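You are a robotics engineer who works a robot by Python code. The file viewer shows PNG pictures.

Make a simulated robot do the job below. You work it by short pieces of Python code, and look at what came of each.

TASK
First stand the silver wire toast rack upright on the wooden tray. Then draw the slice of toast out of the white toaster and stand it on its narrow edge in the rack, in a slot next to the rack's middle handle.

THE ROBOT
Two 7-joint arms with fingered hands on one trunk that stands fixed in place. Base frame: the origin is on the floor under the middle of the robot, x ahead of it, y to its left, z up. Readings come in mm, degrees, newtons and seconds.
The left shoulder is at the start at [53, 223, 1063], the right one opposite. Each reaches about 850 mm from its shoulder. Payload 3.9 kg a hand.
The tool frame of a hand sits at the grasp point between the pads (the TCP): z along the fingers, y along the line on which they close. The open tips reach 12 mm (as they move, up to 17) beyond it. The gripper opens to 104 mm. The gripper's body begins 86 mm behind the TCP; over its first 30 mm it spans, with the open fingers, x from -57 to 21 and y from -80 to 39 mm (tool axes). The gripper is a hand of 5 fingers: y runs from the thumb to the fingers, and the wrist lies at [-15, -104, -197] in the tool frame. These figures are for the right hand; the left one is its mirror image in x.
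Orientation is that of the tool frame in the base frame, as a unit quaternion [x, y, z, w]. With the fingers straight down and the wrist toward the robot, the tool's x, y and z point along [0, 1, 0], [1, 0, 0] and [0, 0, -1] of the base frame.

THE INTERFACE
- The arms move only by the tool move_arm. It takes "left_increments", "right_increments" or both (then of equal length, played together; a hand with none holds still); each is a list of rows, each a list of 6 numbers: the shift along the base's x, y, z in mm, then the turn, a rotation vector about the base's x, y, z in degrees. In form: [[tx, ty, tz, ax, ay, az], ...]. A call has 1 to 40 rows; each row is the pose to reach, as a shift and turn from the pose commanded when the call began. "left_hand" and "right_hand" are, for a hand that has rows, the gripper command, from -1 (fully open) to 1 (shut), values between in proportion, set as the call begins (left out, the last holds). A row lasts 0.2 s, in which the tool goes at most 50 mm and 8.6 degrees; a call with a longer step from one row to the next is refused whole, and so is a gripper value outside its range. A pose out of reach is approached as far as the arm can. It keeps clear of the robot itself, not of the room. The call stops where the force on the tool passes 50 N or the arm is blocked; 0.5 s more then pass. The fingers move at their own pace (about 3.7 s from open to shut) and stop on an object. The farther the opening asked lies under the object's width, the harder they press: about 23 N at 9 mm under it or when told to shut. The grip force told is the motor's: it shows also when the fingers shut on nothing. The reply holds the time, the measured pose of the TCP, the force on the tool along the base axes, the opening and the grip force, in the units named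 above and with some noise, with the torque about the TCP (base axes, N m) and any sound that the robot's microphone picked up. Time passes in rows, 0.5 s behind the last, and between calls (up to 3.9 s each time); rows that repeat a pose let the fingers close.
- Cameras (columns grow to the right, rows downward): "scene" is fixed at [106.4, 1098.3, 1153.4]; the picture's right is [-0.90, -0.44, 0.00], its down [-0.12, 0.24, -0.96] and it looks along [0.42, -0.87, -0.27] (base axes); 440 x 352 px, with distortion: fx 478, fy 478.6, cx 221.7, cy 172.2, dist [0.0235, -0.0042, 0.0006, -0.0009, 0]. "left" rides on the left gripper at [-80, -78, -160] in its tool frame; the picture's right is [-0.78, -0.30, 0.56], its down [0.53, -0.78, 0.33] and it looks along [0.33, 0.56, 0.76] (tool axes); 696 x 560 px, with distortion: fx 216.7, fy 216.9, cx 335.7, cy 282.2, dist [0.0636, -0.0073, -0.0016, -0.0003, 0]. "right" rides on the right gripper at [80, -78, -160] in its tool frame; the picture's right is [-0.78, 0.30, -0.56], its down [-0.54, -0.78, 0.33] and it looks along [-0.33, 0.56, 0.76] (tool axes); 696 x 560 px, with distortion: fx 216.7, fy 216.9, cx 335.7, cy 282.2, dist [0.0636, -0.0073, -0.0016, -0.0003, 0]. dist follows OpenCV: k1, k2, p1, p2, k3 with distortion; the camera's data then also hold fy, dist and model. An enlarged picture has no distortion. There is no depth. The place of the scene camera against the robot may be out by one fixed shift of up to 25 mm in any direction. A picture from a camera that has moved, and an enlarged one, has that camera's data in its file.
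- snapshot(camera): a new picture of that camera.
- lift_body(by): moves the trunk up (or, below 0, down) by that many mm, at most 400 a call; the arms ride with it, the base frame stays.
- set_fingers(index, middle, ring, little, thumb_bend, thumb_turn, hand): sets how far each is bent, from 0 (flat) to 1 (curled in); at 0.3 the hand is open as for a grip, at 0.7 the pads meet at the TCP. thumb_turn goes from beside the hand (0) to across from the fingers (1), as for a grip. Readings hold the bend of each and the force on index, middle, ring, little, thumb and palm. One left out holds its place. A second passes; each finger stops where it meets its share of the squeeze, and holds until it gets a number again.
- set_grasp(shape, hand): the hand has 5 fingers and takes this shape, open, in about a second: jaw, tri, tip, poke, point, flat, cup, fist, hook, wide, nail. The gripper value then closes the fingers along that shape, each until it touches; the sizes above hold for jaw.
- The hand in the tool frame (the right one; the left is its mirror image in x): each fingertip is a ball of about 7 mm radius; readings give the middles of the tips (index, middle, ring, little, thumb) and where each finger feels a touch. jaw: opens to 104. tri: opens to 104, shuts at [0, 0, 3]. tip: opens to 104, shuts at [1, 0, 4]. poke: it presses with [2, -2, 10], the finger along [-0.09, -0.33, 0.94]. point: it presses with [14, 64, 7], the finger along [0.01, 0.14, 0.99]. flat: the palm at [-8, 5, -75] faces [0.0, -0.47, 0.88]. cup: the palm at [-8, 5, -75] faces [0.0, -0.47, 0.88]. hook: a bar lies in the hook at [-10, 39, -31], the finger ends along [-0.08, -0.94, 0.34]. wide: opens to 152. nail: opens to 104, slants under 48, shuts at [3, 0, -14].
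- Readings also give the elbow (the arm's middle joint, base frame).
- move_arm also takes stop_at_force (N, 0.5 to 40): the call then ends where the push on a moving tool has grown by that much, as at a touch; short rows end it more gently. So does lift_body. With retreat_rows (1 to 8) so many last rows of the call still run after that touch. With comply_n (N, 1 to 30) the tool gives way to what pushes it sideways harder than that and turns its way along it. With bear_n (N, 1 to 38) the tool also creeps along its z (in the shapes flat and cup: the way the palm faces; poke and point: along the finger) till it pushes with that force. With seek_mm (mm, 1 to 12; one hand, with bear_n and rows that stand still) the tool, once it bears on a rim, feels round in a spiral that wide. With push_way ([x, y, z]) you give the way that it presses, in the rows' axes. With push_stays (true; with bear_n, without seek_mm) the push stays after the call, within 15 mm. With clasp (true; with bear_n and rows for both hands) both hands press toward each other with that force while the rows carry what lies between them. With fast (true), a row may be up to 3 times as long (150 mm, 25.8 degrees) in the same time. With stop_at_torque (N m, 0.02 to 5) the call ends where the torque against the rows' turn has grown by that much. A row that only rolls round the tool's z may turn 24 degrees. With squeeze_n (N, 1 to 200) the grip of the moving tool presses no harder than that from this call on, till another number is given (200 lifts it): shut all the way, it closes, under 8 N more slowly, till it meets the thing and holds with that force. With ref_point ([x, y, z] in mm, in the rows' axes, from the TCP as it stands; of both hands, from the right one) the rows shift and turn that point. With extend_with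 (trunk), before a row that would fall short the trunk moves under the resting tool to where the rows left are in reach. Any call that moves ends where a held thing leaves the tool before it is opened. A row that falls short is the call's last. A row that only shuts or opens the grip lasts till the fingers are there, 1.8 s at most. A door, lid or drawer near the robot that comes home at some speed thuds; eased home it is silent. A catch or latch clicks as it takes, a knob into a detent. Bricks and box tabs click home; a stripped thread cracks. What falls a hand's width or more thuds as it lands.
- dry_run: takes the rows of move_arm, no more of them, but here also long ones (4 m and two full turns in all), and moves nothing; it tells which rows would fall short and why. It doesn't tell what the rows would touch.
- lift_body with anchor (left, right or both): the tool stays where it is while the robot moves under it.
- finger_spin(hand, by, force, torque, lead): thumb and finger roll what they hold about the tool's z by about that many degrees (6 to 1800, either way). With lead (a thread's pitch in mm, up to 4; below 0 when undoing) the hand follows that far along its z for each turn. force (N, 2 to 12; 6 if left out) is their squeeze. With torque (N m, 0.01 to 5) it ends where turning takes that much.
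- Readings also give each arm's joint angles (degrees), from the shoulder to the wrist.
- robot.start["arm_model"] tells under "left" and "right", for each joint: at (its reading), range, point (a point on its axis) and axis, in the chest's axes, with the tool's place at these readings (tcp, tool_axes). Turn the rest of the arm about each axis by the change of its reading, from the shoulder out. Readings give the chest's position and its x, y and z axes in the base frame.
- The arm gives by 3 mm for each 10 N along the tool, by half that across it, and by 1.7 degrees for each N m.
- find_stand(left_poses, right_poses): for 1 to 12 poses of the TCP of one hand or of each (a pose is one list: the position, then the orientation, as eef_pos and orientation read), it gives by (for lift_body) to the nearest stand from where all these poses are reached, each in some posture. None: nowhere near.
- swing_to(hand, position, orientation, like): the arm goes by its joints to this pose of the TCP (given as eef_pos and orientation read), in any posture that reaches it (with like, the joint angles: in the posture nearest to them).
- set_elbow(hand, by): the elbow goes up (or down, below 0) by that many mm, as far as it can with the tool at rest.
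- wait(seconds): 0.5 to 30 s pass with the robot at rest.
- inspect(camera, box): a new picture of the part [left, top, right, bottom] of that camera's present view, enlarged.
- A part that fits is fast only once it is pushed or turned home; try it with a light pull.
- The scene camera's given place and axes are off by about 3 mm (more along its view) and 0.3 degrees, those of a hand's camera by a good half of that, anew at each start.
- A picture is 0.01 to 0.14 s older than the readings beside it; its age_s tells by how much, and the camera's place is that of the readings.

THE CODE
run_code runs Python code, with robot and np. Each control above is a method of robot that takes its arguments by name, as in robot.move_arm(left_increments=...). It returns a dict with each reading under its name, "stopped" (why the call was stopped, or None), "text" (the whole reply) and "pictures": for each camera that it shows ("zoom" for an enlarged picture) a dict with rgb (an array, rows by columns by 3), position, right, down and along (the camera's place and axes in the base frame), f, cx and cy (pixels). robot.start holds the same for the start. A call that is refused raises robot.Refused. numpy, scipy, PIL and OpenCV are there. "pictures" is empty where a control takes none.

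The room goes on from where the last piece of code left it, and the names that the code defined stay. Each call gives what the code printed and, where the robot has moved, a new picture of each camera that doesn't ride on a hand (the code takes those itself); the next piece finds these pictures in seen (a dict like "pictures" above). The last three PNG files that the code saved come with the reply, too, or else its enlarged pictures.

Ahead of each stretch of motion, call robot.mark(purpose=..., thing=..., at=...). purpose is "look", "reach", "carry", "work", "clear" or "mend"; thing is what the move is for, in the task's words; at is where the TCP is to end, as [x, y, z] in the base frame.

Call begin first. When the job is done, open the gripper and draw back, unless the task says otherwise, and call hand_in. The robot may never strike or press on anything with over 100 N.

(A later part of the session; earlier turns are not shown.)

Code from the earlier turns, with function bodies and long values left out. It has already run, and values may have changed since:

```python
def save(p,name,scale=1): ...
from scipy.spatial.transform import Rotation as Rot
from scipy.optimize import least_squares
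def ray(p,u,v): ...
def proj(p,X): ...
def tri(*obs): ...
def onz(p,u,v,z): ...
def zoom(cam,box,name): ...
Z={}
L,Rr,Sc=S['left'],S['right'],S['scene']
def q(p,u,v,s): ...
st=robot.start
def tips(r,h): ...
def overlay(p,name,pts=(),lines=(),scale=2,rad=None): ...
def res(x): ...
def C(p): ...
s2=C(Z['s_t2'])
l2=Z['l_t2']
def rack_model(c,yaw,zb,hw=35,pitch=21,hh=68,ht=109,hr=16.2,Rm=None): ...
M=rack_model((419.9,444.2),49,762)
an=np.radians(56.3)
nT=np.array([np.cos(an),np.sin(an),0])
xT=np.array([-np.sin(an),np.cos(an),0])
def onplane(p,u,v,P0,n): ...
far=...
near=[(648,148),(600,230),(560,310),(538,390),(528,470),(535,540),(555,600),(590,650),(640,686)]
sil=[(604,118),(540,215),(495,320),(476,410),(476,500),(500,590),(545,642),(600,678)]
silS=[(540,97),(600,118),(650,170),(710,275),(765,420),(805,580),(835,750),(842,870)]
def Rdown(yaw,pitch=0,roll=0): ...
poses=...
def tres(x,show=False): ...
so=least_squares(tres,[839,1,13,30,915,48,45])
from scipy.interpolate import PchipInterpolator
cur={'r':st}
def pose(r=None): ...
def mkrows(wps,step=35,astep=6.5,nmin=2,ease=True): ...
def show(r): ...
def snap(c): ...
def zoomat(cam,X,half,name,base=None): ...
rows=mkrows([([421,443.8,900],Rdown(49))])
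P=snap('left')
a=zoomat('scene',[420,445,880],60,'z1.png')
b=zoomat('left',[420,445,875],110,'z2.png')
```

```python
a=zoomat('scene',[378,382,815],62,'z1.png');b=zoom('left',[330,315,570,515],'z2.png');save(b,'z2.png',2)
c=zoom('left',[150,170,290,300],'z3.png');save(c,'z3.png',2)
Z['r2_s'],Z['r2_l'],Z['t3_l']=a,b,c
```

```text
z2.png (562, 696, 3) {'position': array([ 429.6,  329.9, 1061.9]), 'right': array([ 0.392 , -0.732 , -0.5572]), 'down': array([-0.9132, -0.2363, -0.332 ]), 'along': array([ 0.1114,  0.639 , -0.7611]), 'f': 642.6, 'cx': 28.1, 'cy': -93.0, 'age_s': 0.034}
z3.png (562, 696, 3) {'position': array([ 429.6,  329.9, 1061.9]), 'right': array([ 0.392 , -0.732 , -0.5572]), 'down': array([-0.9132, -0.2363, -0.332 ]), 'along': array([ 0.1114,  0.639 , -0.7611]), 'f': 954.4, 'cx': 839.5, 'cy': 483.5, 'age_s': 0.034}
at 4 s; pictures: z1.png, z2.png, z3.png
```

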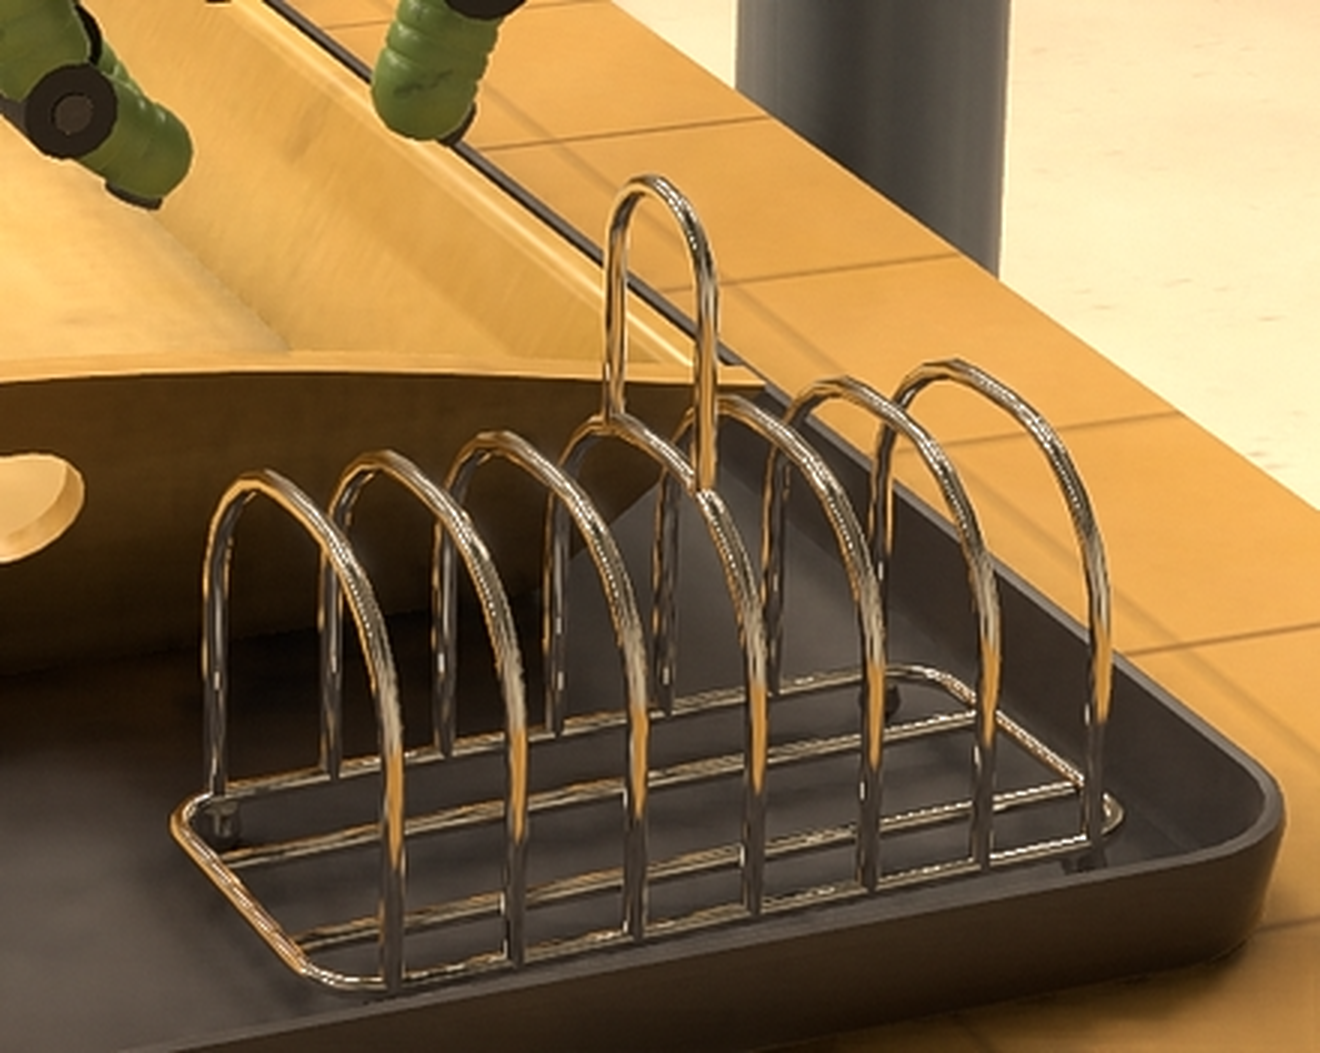

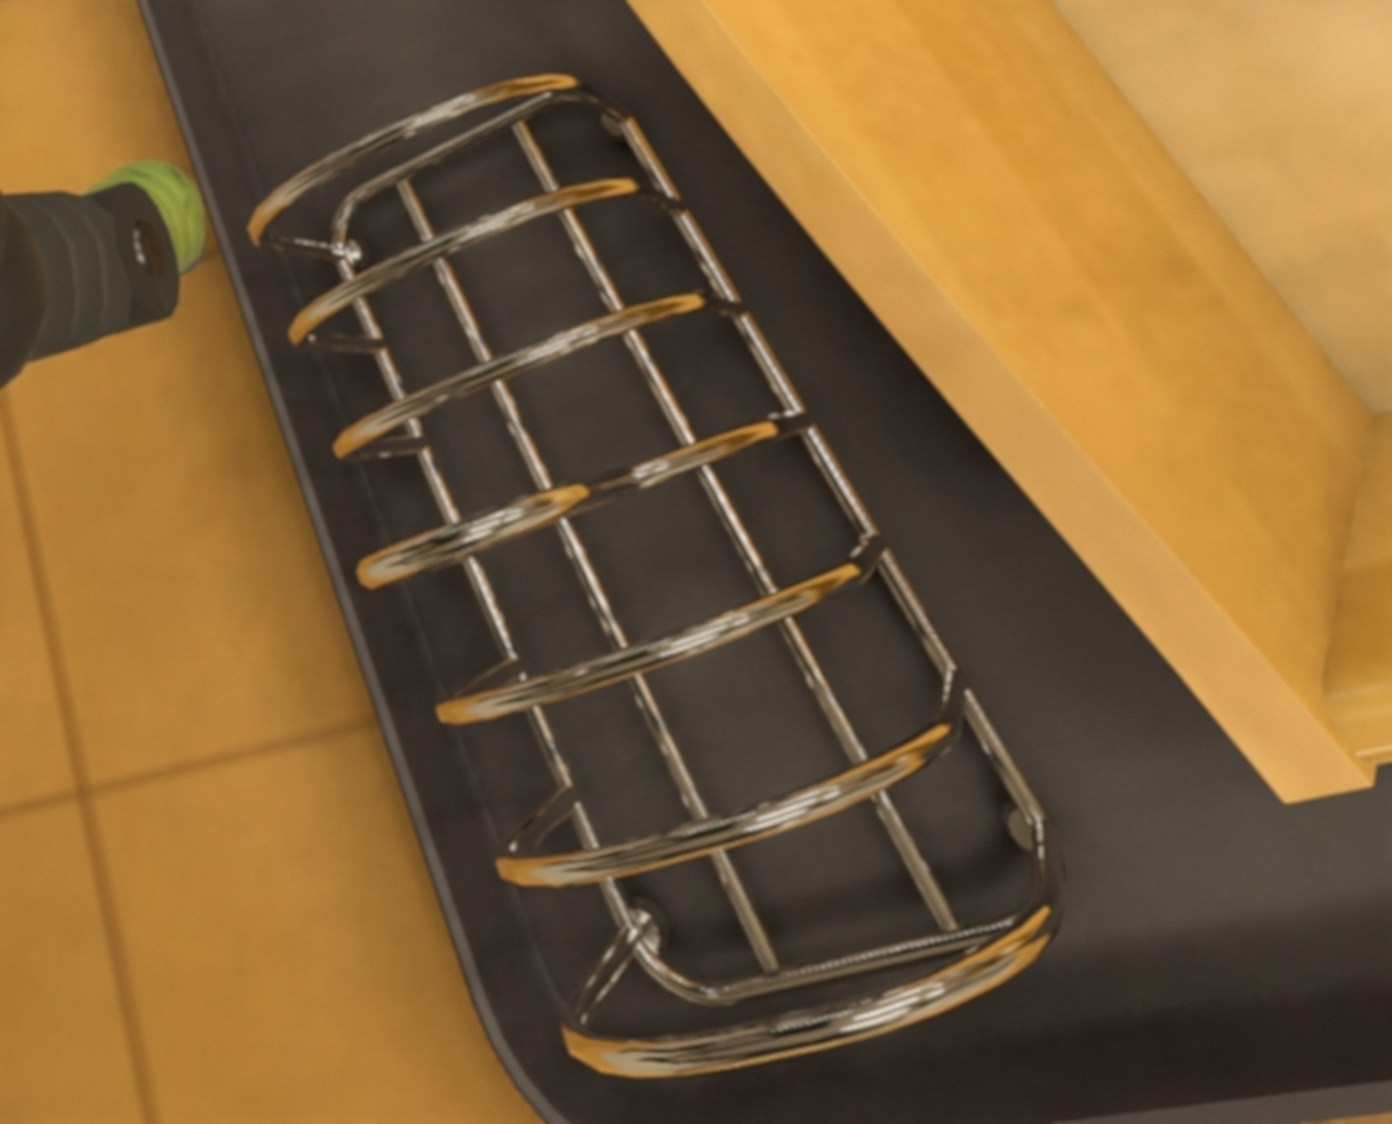

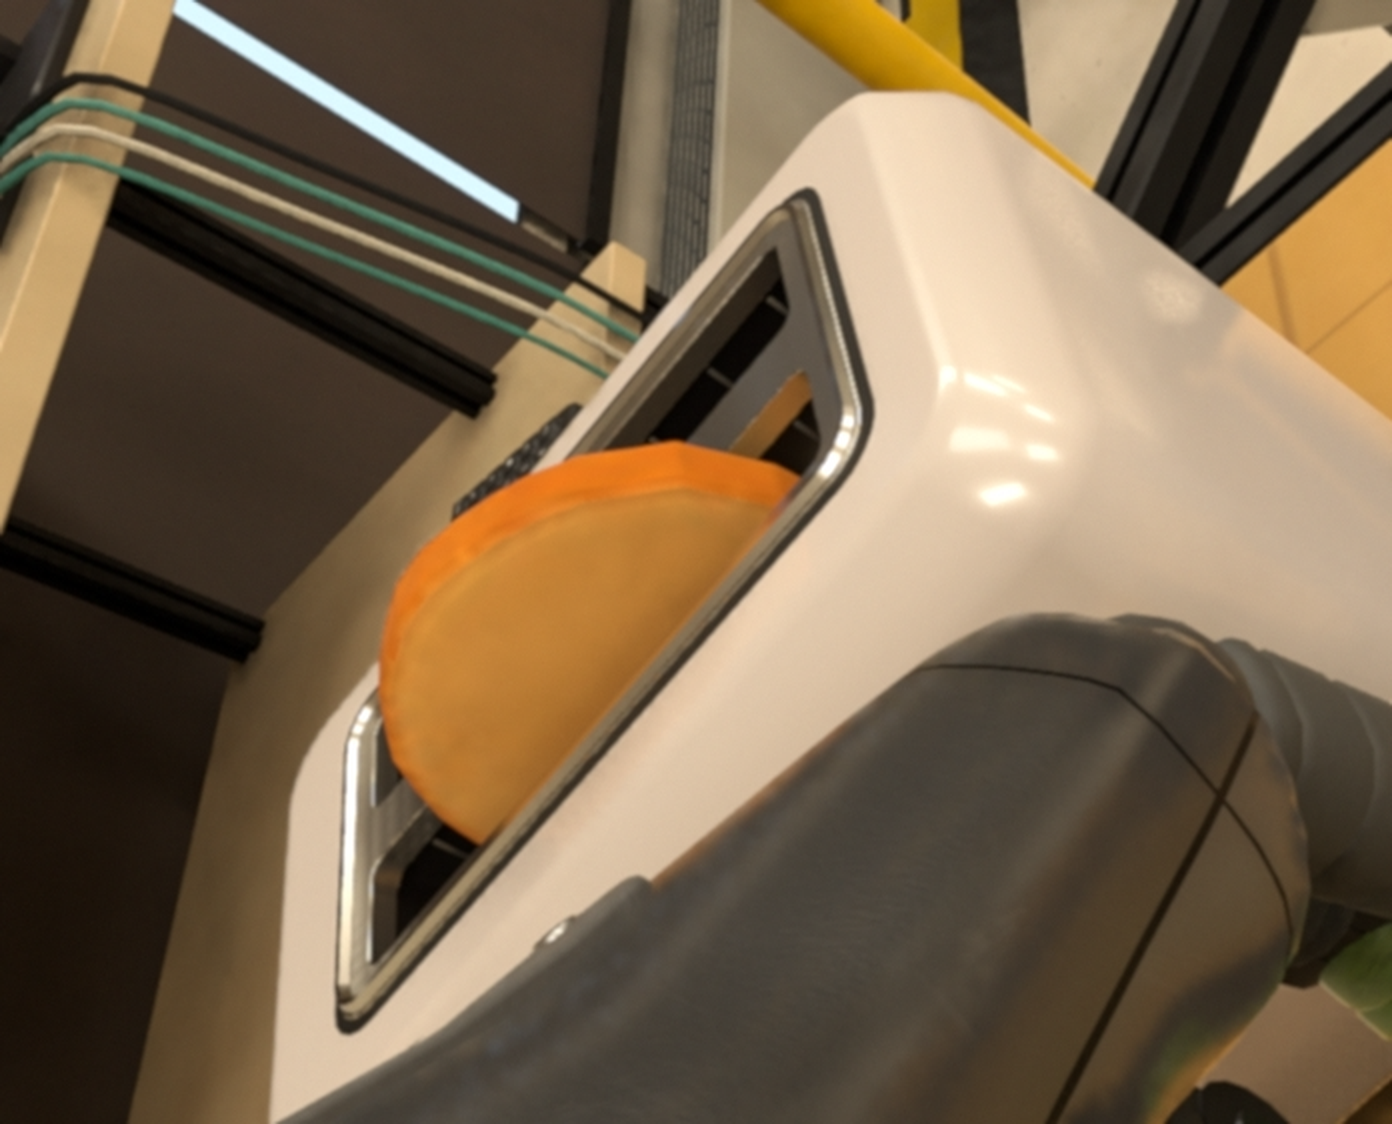

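```python
a,b=Z['r2_s'],Z['r2_l']
farS=[(215,800),(330,779),(443,757),(555,736),(663,715),(771,694),(878,674)]
farL=[(625,115),(678,208),(738,310),(803,420),(877,543),(958,677),(1040,826)]
nearS=[(392,988),(515,963),(636,938),(753,913),(869,889),(983,865),(1095,842)]
nearL=[(341,252),(378,346),(419,443),None,(513,661),(570,791),(633,932)]
F=[];
for i,(s_,l_) in enumerate(zip(farS+nearS,farL+nearL)):
    if l_: 
        X,e=tri(q(a,*s_,3),q(b,*l_,2));print(i,X,e);F.append(([63-21*(i%7),-35 if i<7 else 35],X))
def rr(x): 
    R=Rot.from_euler('z',x[2],degrees=True)
    return np.concatenate([R.apply([m[0]*x[4],m[1]*x[5],0])+[x[0],x[1],x[3]]-X for m,X in F])
so=least_squares(rr,[378,382,49,762,1,1]);print(so.x)
rk=so.x
M=rack_model(rk[:2],rk[2],rk[3]);overlay(a,'z1.png',lines=M,scale=3);overlay(b,'z2.png',lines=M,scale=2)
rows=mkrows([([rk[0]+5,rk[1]+6,897],Rdown(rk[2])),([rk[0],rk[1],872],Rdown(rk[2]))],step=20)
print(rows);print(robot.dry_run(left_increments=rows)['text'])
```

```text
0 [449.1 401.9 761.3] [0.2, 0.2]
1 [435.2 386.4 761.3] [0.1, 0.1]
2 [421.3 370.5 761.4] [0.1, 0.1]
3 [407.5 354.7 761.5] [0.0, 0.0]
4 [393.9 338.7 761.5] [0.2, 0.2]
5 [380.2 322.7 761.6] [0.1, 0.1]
6 [365.9 307.7 762. ] [0.0, 0.0]
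7 [395.2 449.  761.8] [0.5, 0.5]
8 [380.9 433.4 761.9] [0.1, 0.1]
9 [367.1 417.8 762.1] [0.2, 0.2]
11 [339.9 386.6 762.3] [0.4, 0.4]
12 [326.1 370.3 762.2] [0.2, 0.2]
13 [312.4 354.1 762. ] [0.3, 0.3]
[380.59233293 378.26130496  48.84744258 761.76153846   0.99804433
   1.02451542]
[[-6.19, -10.84, -0.06, 0.0, 0.0, -0.04], [-16.47, -28.68, -0.53, 0.0, 0.0, -0.11], [-27.29, -46.78, -1.94, 0.0, 0.0, -0.17], [-34.56, -57.49, -4.48, 0.0, 0.0, -0.19], [-38.05, -61.95, -18.42, 0.0, 0.0, -0.19], [-39.21, -63.04, -29.2, 0.0, 0.0, -0.19]]
every row is in reach
left fingertips at the last pose, as now bent (base frame): [[403.0, 392.0, 869.0], [390.0, 403.0, 870.0], [358.0, 391.0, 928.0], [349.0, 397.0, 935.0], [365.0, 361.0, 870.0]]
at 4 s; pictures: scene, z1.png, z2.png
```

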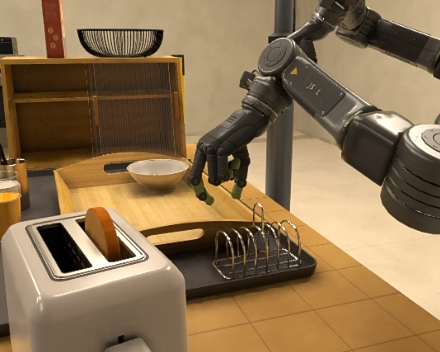

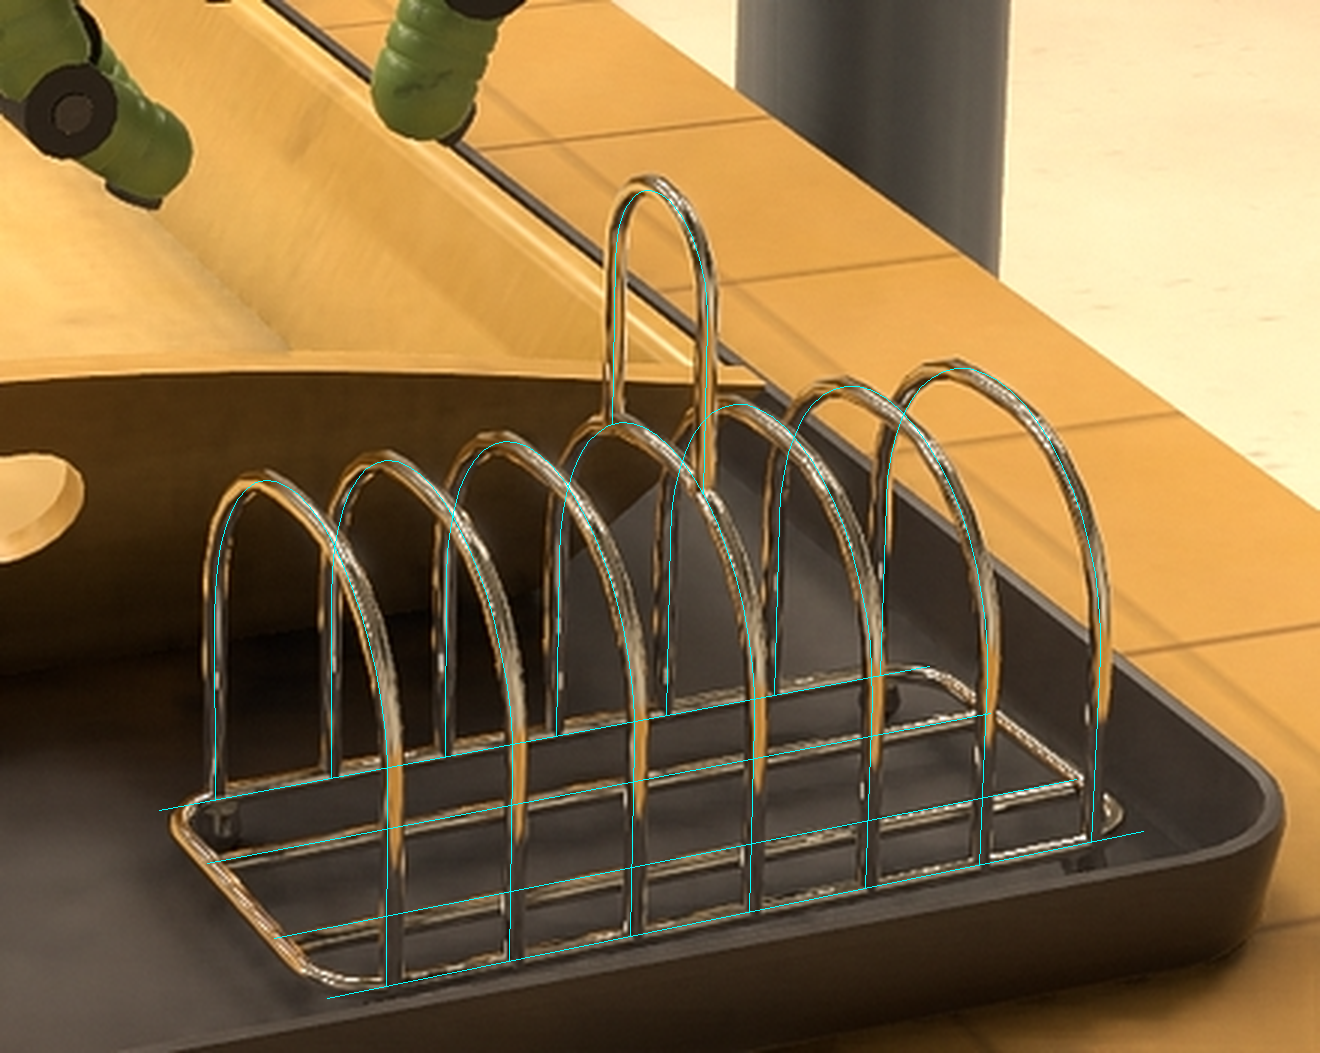

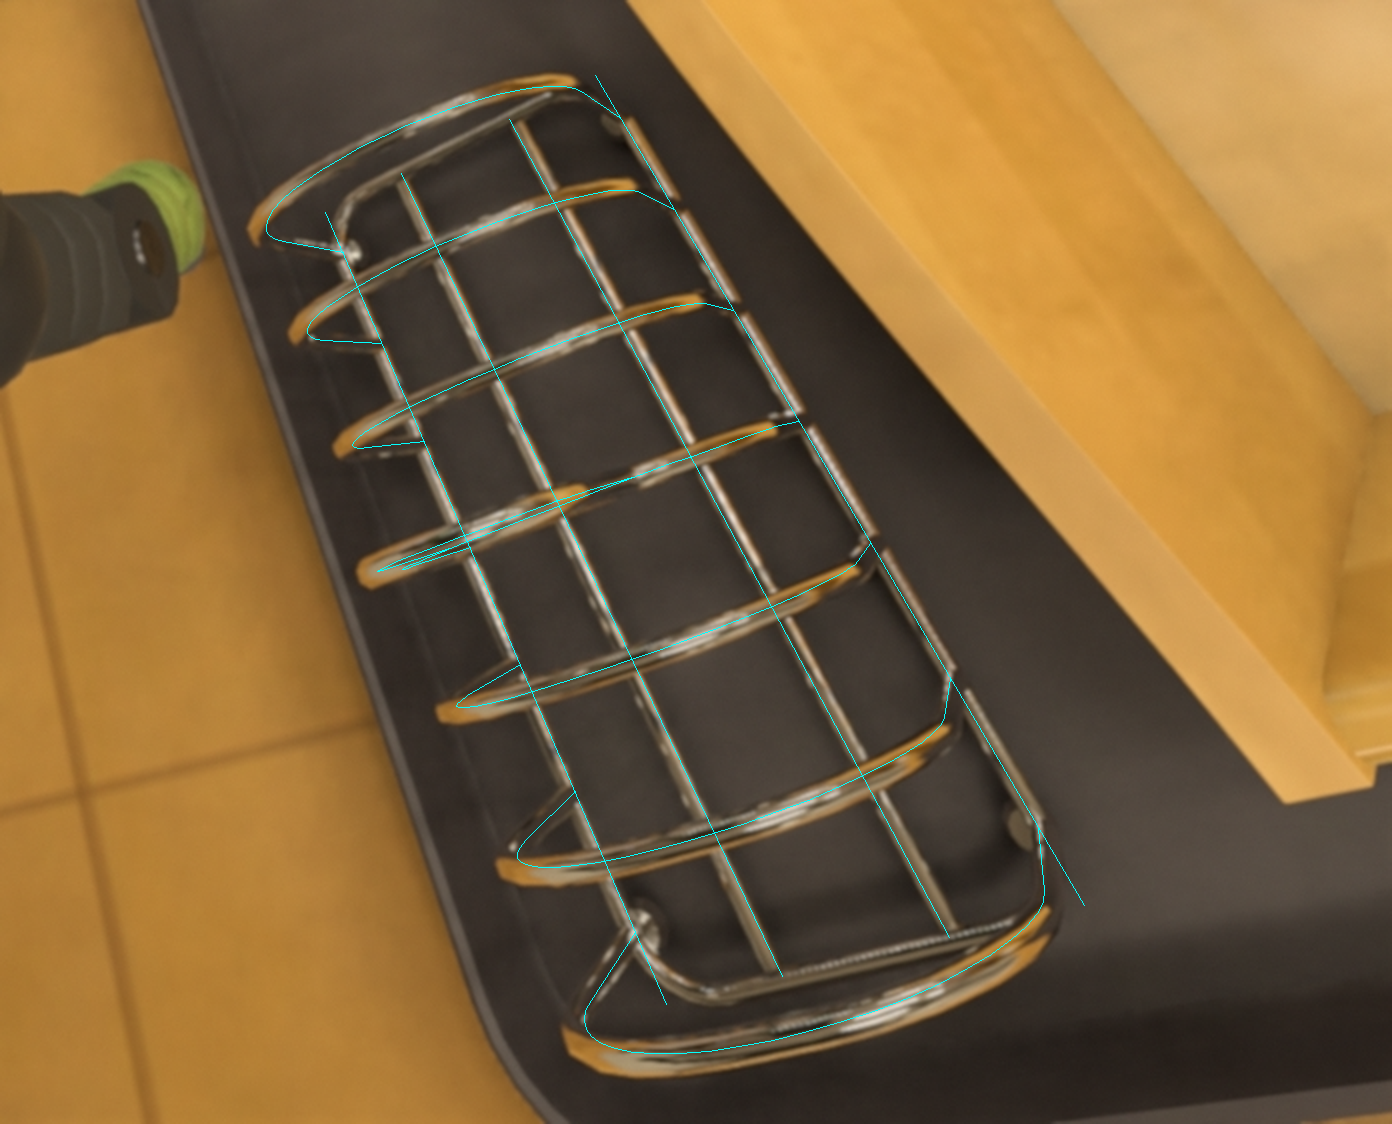

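```python
robot.mark(purpose='reach',thing='silver wire toast rack',at=[380.6,378.3,871.5])
rows=mkrows([([rk[0]+5,rk[1]+6,897],Rdown(rk[2])),([rk[0],rk[1],871.5],Rdown(rk[2]))],step=20)
show(robot.move_arm(left_increments=rows,left_hand=0.55))
def look(X,hs=50,hl=100,lines=None):
    global A,B
    lines=M if lines is None else lines
    A=zoomat('scene',X,hs,'z1.png');B=zoomat('left',X,hl,'z2.png')
    overlay(A,'z1.png',tips(cur['r'],'left')[[0,1,4]],lines,3,7);overlay(B,'z2.png',tips(cur['r'],'left')[[0,1,4]],lines,2,7)
look([380,378,860])
```

```text
stopped None
t: 5.2
left_eef_pos: [379.0, 378.9, 871.9]
left_orientation: [0.352, 0.936, -0.001, -0.001]
left_force: [0.0, -0.3, 0.0]
left_torque: [0.03, 0.02, 0.0]
left_opening: 25.1
left_gripper_force: 0.1
left_shape: tri
left_bend: [0.62, 0.61, 0.95, 0.96, 0.6, 1.0]
left_finger forces: [0.1, 0.0, 0.0, 0.0, 0.0, 0.0]
left_fingertips: [[-8.2, 18.3, 4.1], [8.2, 18.7, 3.1], [24.7, -7.2, -54.8], [37.4, -8.9, -60.9], [-0.5, -18.7, 1.9]]
left_joint angles: [46.2, 78.2, -32.0, 138.9, 50.6, -107.5, 94.5]
left_elbow: [113.6, 541.4, 1013.6]
left joints allow a turn about the tool's z of: [260.0, -10.0]
trunk travel left (down, up): [-186.0, 205.0]
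chest position: [13.7, 2.8, 1070.0]
at 5 s; pictures: scene, z1.png, z2.png
```

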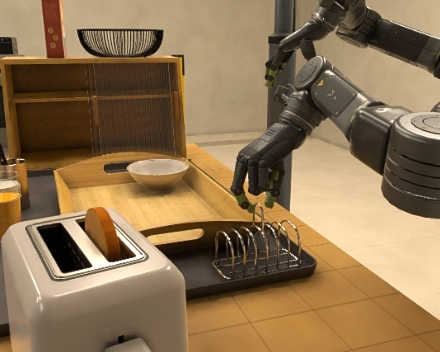

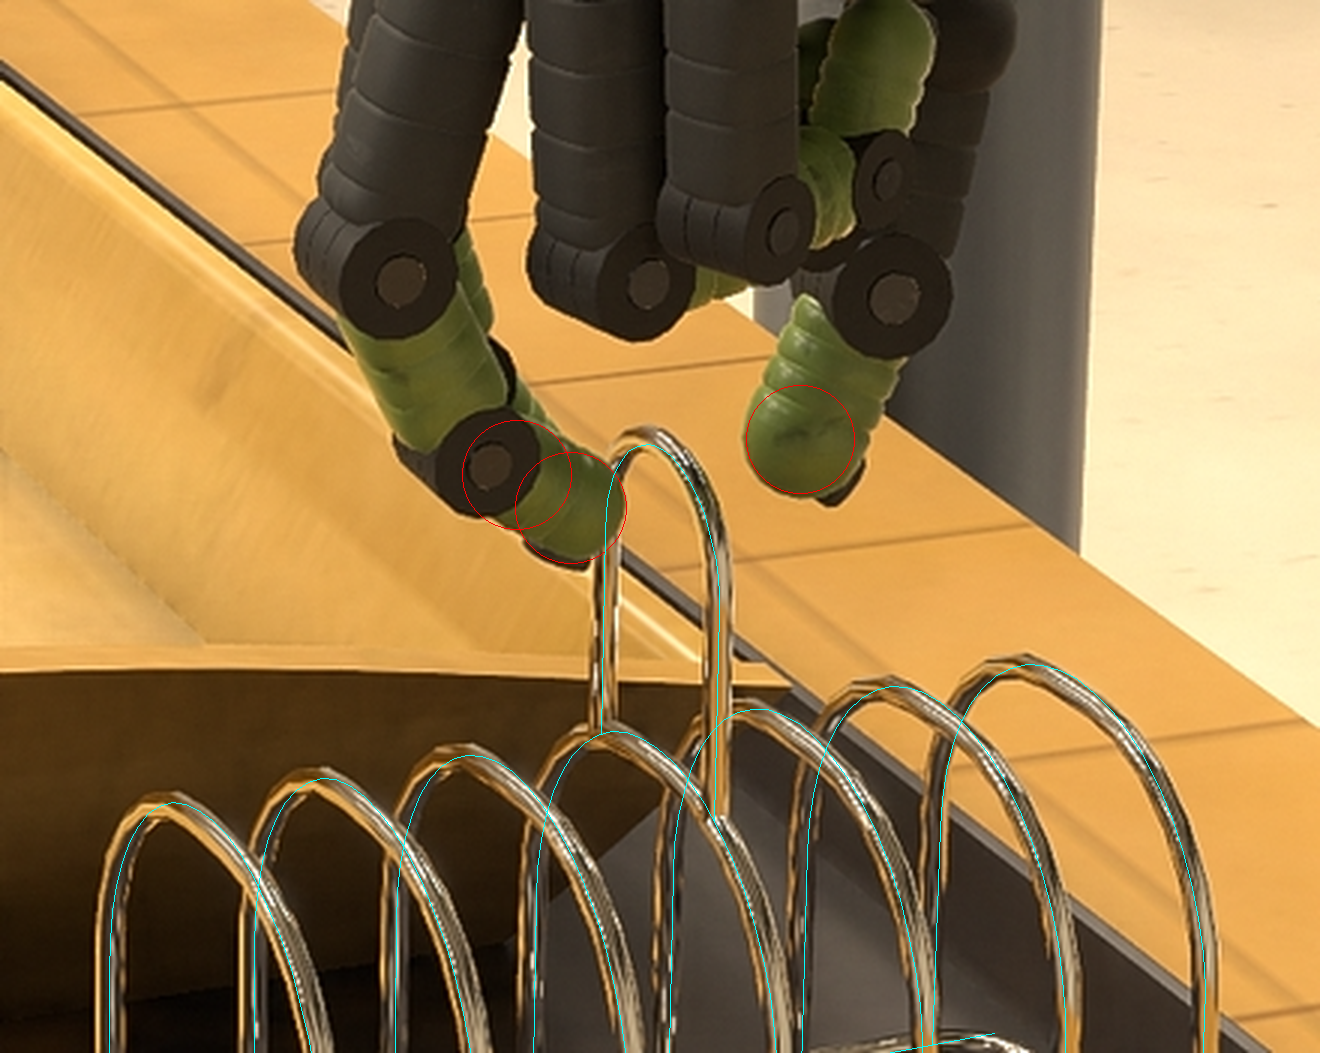

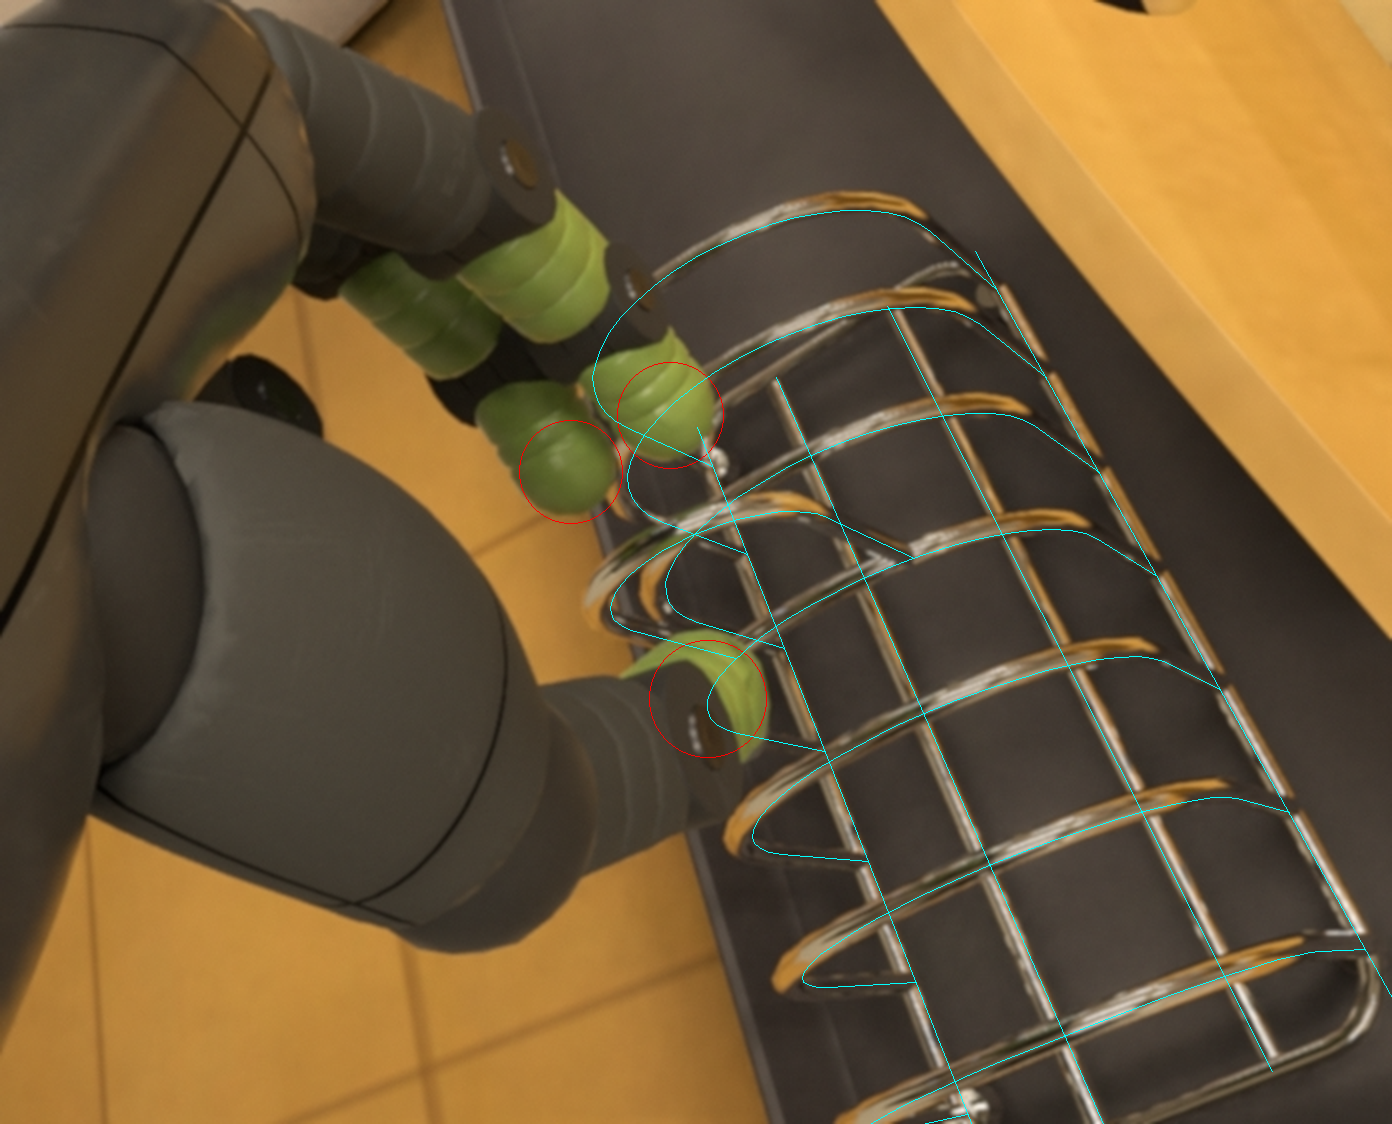

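```python
show(robot.move_arm(left_increments=[[1.2,-0.4,0.5,0,0,0]]*5,left_hand=1,squeeze_n=12))
M=rack_model(rk[:2],rk[2],rk[3],hw=35.8,hh=69,ht=110.3,hr=16.5)
look([380,378,860])
```

```text
stopped None
t: 6.7
left_eef_pos: [381.5, 379.0, 872.0]
left_orientation: [0.352, 0.936, -0.001, -0.001]
left_force: [0.9, -0.3, -0.1]
left_mean force: [0.29, 0.39, 0.23]
left_torque: [0.0, -0.01, 0.0]
left_opening: 1.6
left_gripper_force: 12.1
left_shape: tri
left_bend: [0.7, 0.7, 0.95, 0.96, 0.68, 1.0]
left_finger forces: [1.2, 1.4, 0.1, 0.0, 1.8, 0.1]
left_fingertips: [[-9.3, 6.5, 4.0], [9.0, 5.9, 4.3], [24.7, -7.2, -54.8], [37.3, -7.8, -61.9], [0.9, -10.2, 3.2]]
left_touch: [[-8.9, 0.0, 3.7], [9.7, -0.1, 4.7], -, -, [-0.2, -3.1, 2.5]]
left_joint angles: [46.5, 77.8, -32.0, 138.4, 50.6, -107.6, 94.0]
left_elbow: [116.1, 540.0, 1012.3]
left joints allow a turn about the tool's z of: [260.0, -10.0]
trunk travel left (down, up): [-186.0, 205.0]
chest position: [13.8, 2.8, 1070.0]
at 7 s; pictures: scene, z1.png, z2.png
```

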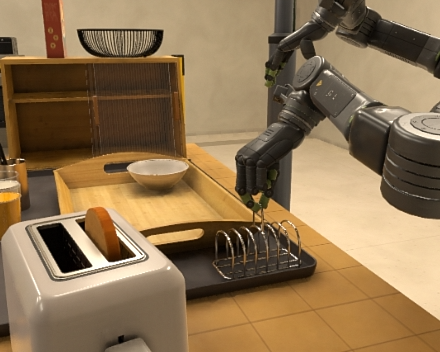

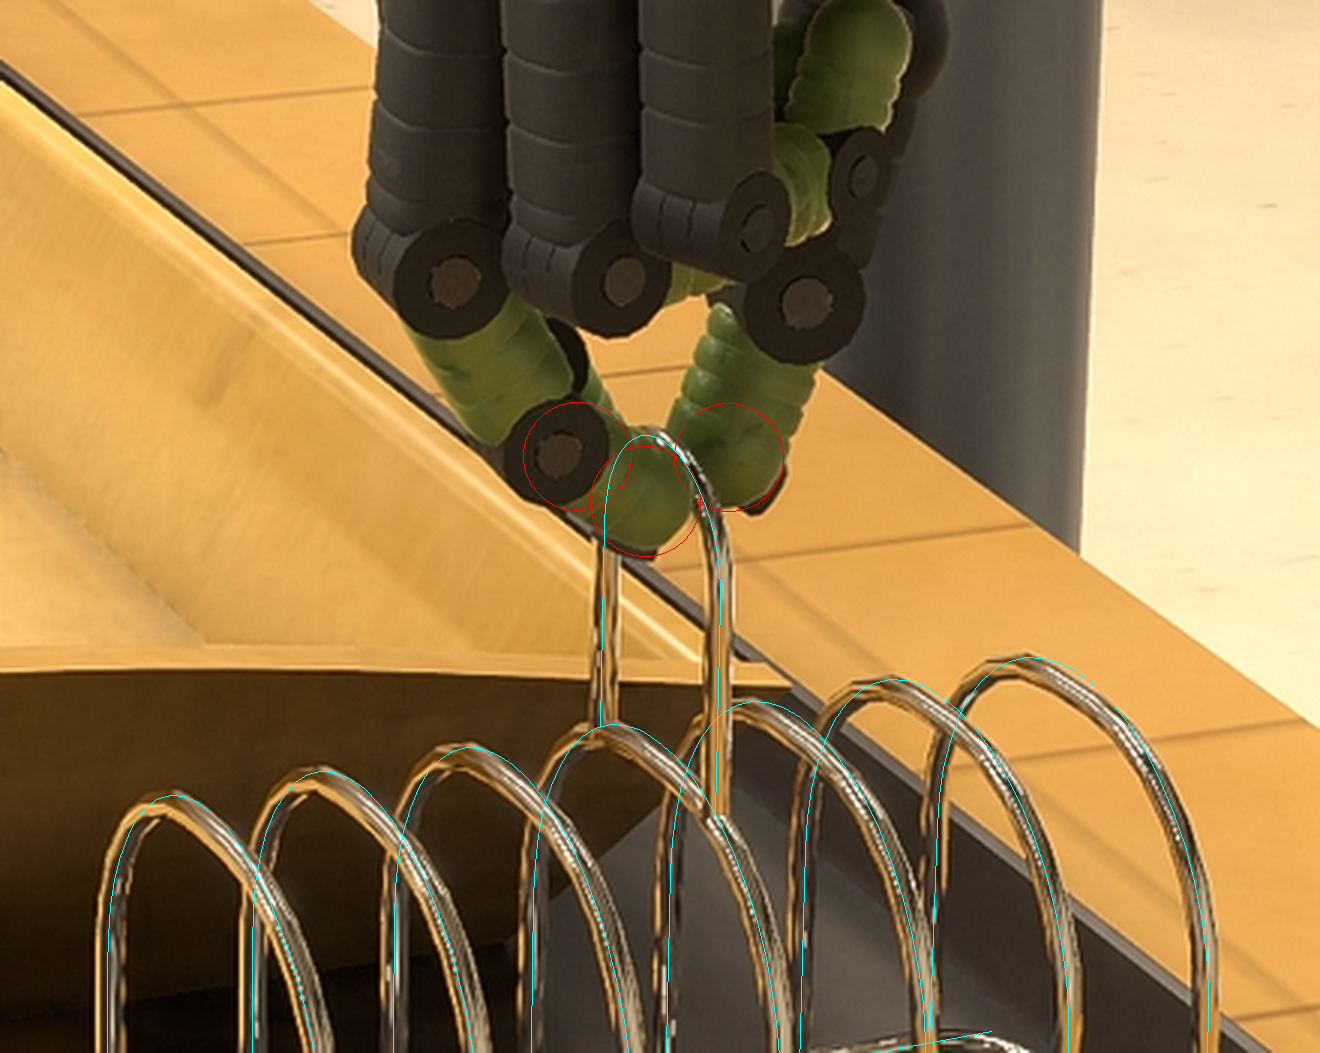

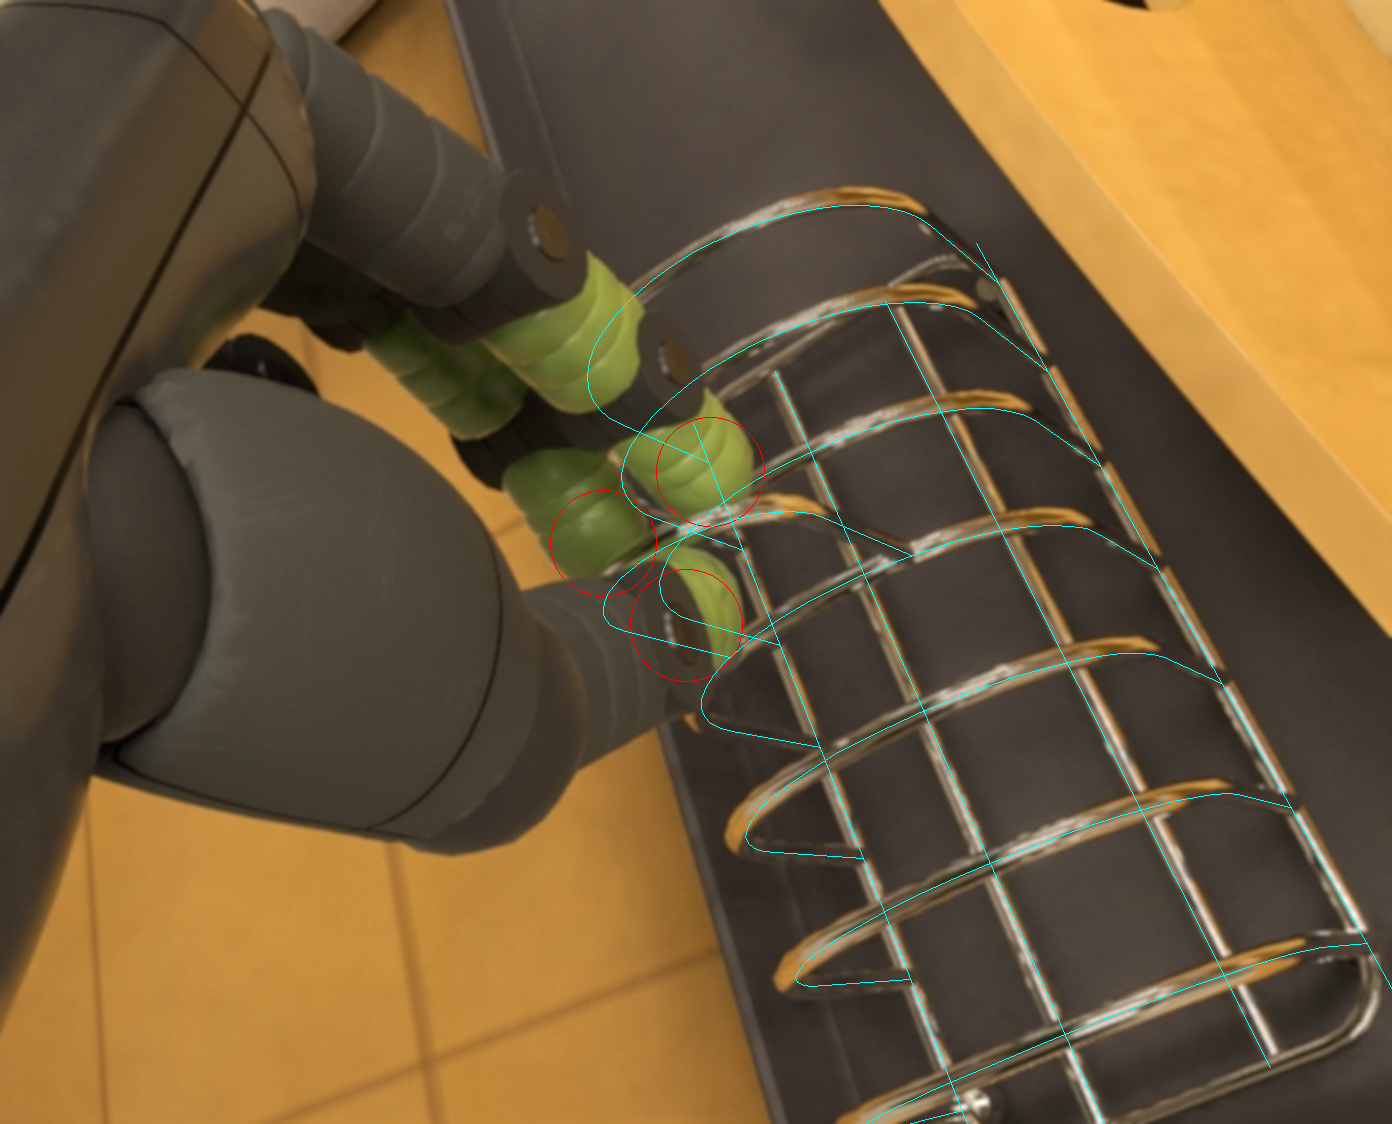

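```python
robot.mark(purpose='carry',thing='silver wire toast rack',at=[630,280,880])
show(robot.move_arm(left_increments=[[0,0,z,0,0,0] for z in (0,1,4,9,16,24)],left_hand=1,squeeze_n=22))
p,R=pose()
M=rack_model(rk[:2],rk[2],rk[3]+p[2]-872,hw=35.8,hh=69,ht=110.3,hr=16.5)
look([380,378,850],65,120)
```

```text
stopped None
t: 8.5
left_eef_pos: [381.4, 379.4, 897.8]
left_orientation: [0.354, 0.935, 0.001, 0.0]
left_force: [-0.5, -0.1, -1.7]
left_torque: [0.05, -0.05, 0.0]
left_opening: 0.5
left_gripper_force: 22.4
left_shape: tri
left_bend: [0.71, 0.73, 1.0, 1.0, 0.7, 1.0]
left_finger forces: [0.0, 0.0, 0.1, 0.0, 0.0, 0.0]
left_fingertips: [[-8.4, 3.4, 3.4], [11.1, -0.2, 1.3], [24.7, -4.4, -65.1], [37.0, -5.6, -71.3], [0.2, -1.3, 0.1]]
left_joint angles: [50.6, 76.5, -29.8, 138.2, 54.1, -112.0, 92.0]
left_elbow: [122.1, 536.4, 1012.5]
left joints allow a turn about the tool's z of: [260.0, 0.0]
trunk travel left (down, up): [-186.0, 205.0]
chest position: [13.8, 2.8, 1070.0]
at 8 s; pictures: scene, z1.png, z2.png
```

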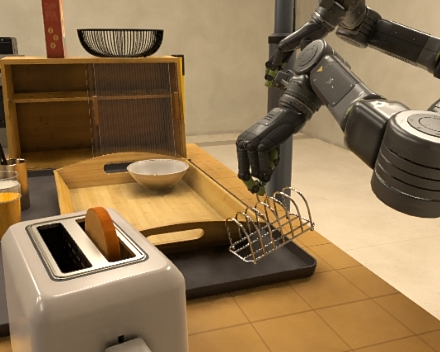

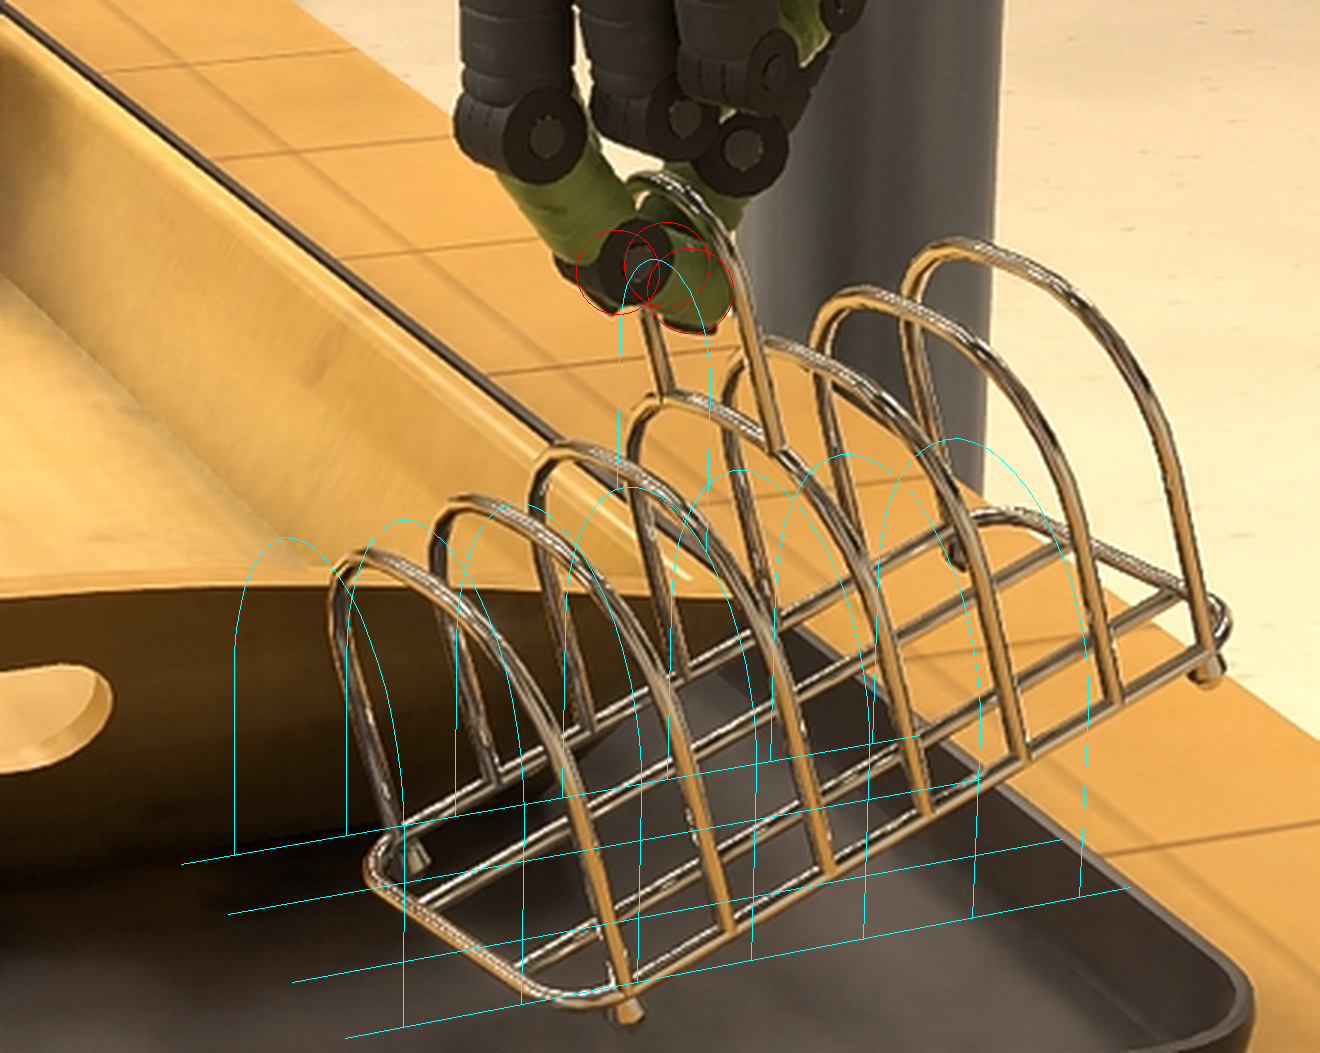

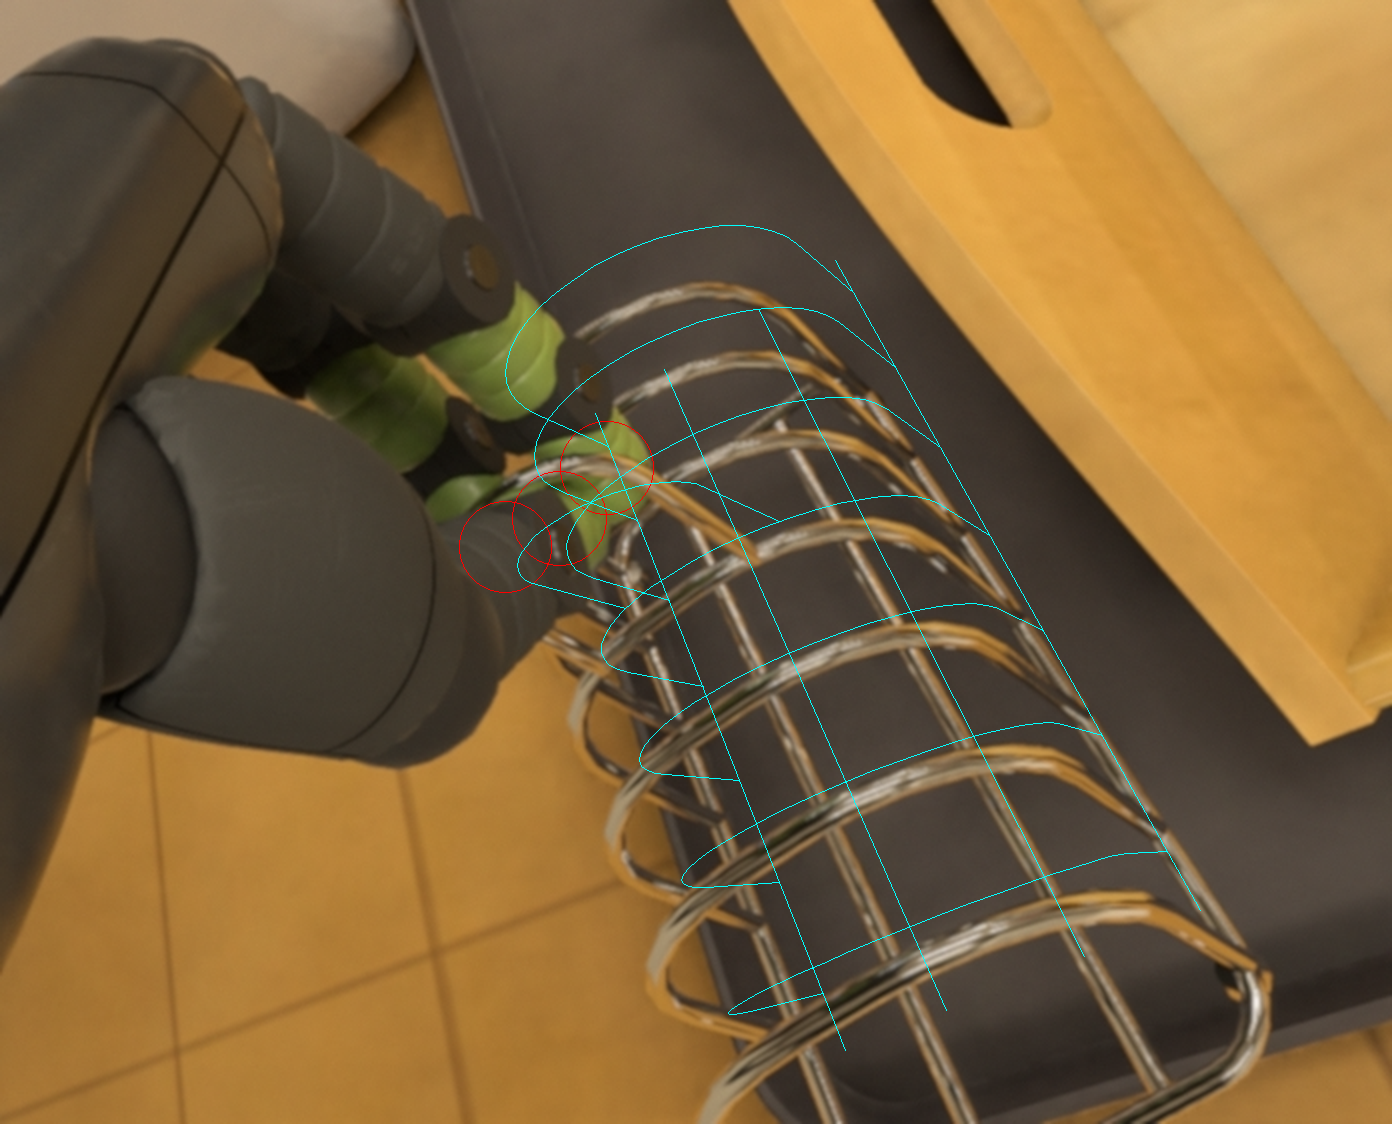

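```python
r=robot.snapshot(camera='scene');print(r['text']);print(r.keys())
A=zoomat('scene',[378,374,850],70,'z1.png');B=zoomat('left',[380,372,850],140,'z2.png');A2=zoomat('scene',[381,379,895],36,'z3.png')
```

```text
taken
dict_keys(['stopped', 'text', 'taken', 'pictures'])
at 8 s; pictures: z1.png, z2.png, z3.png
```

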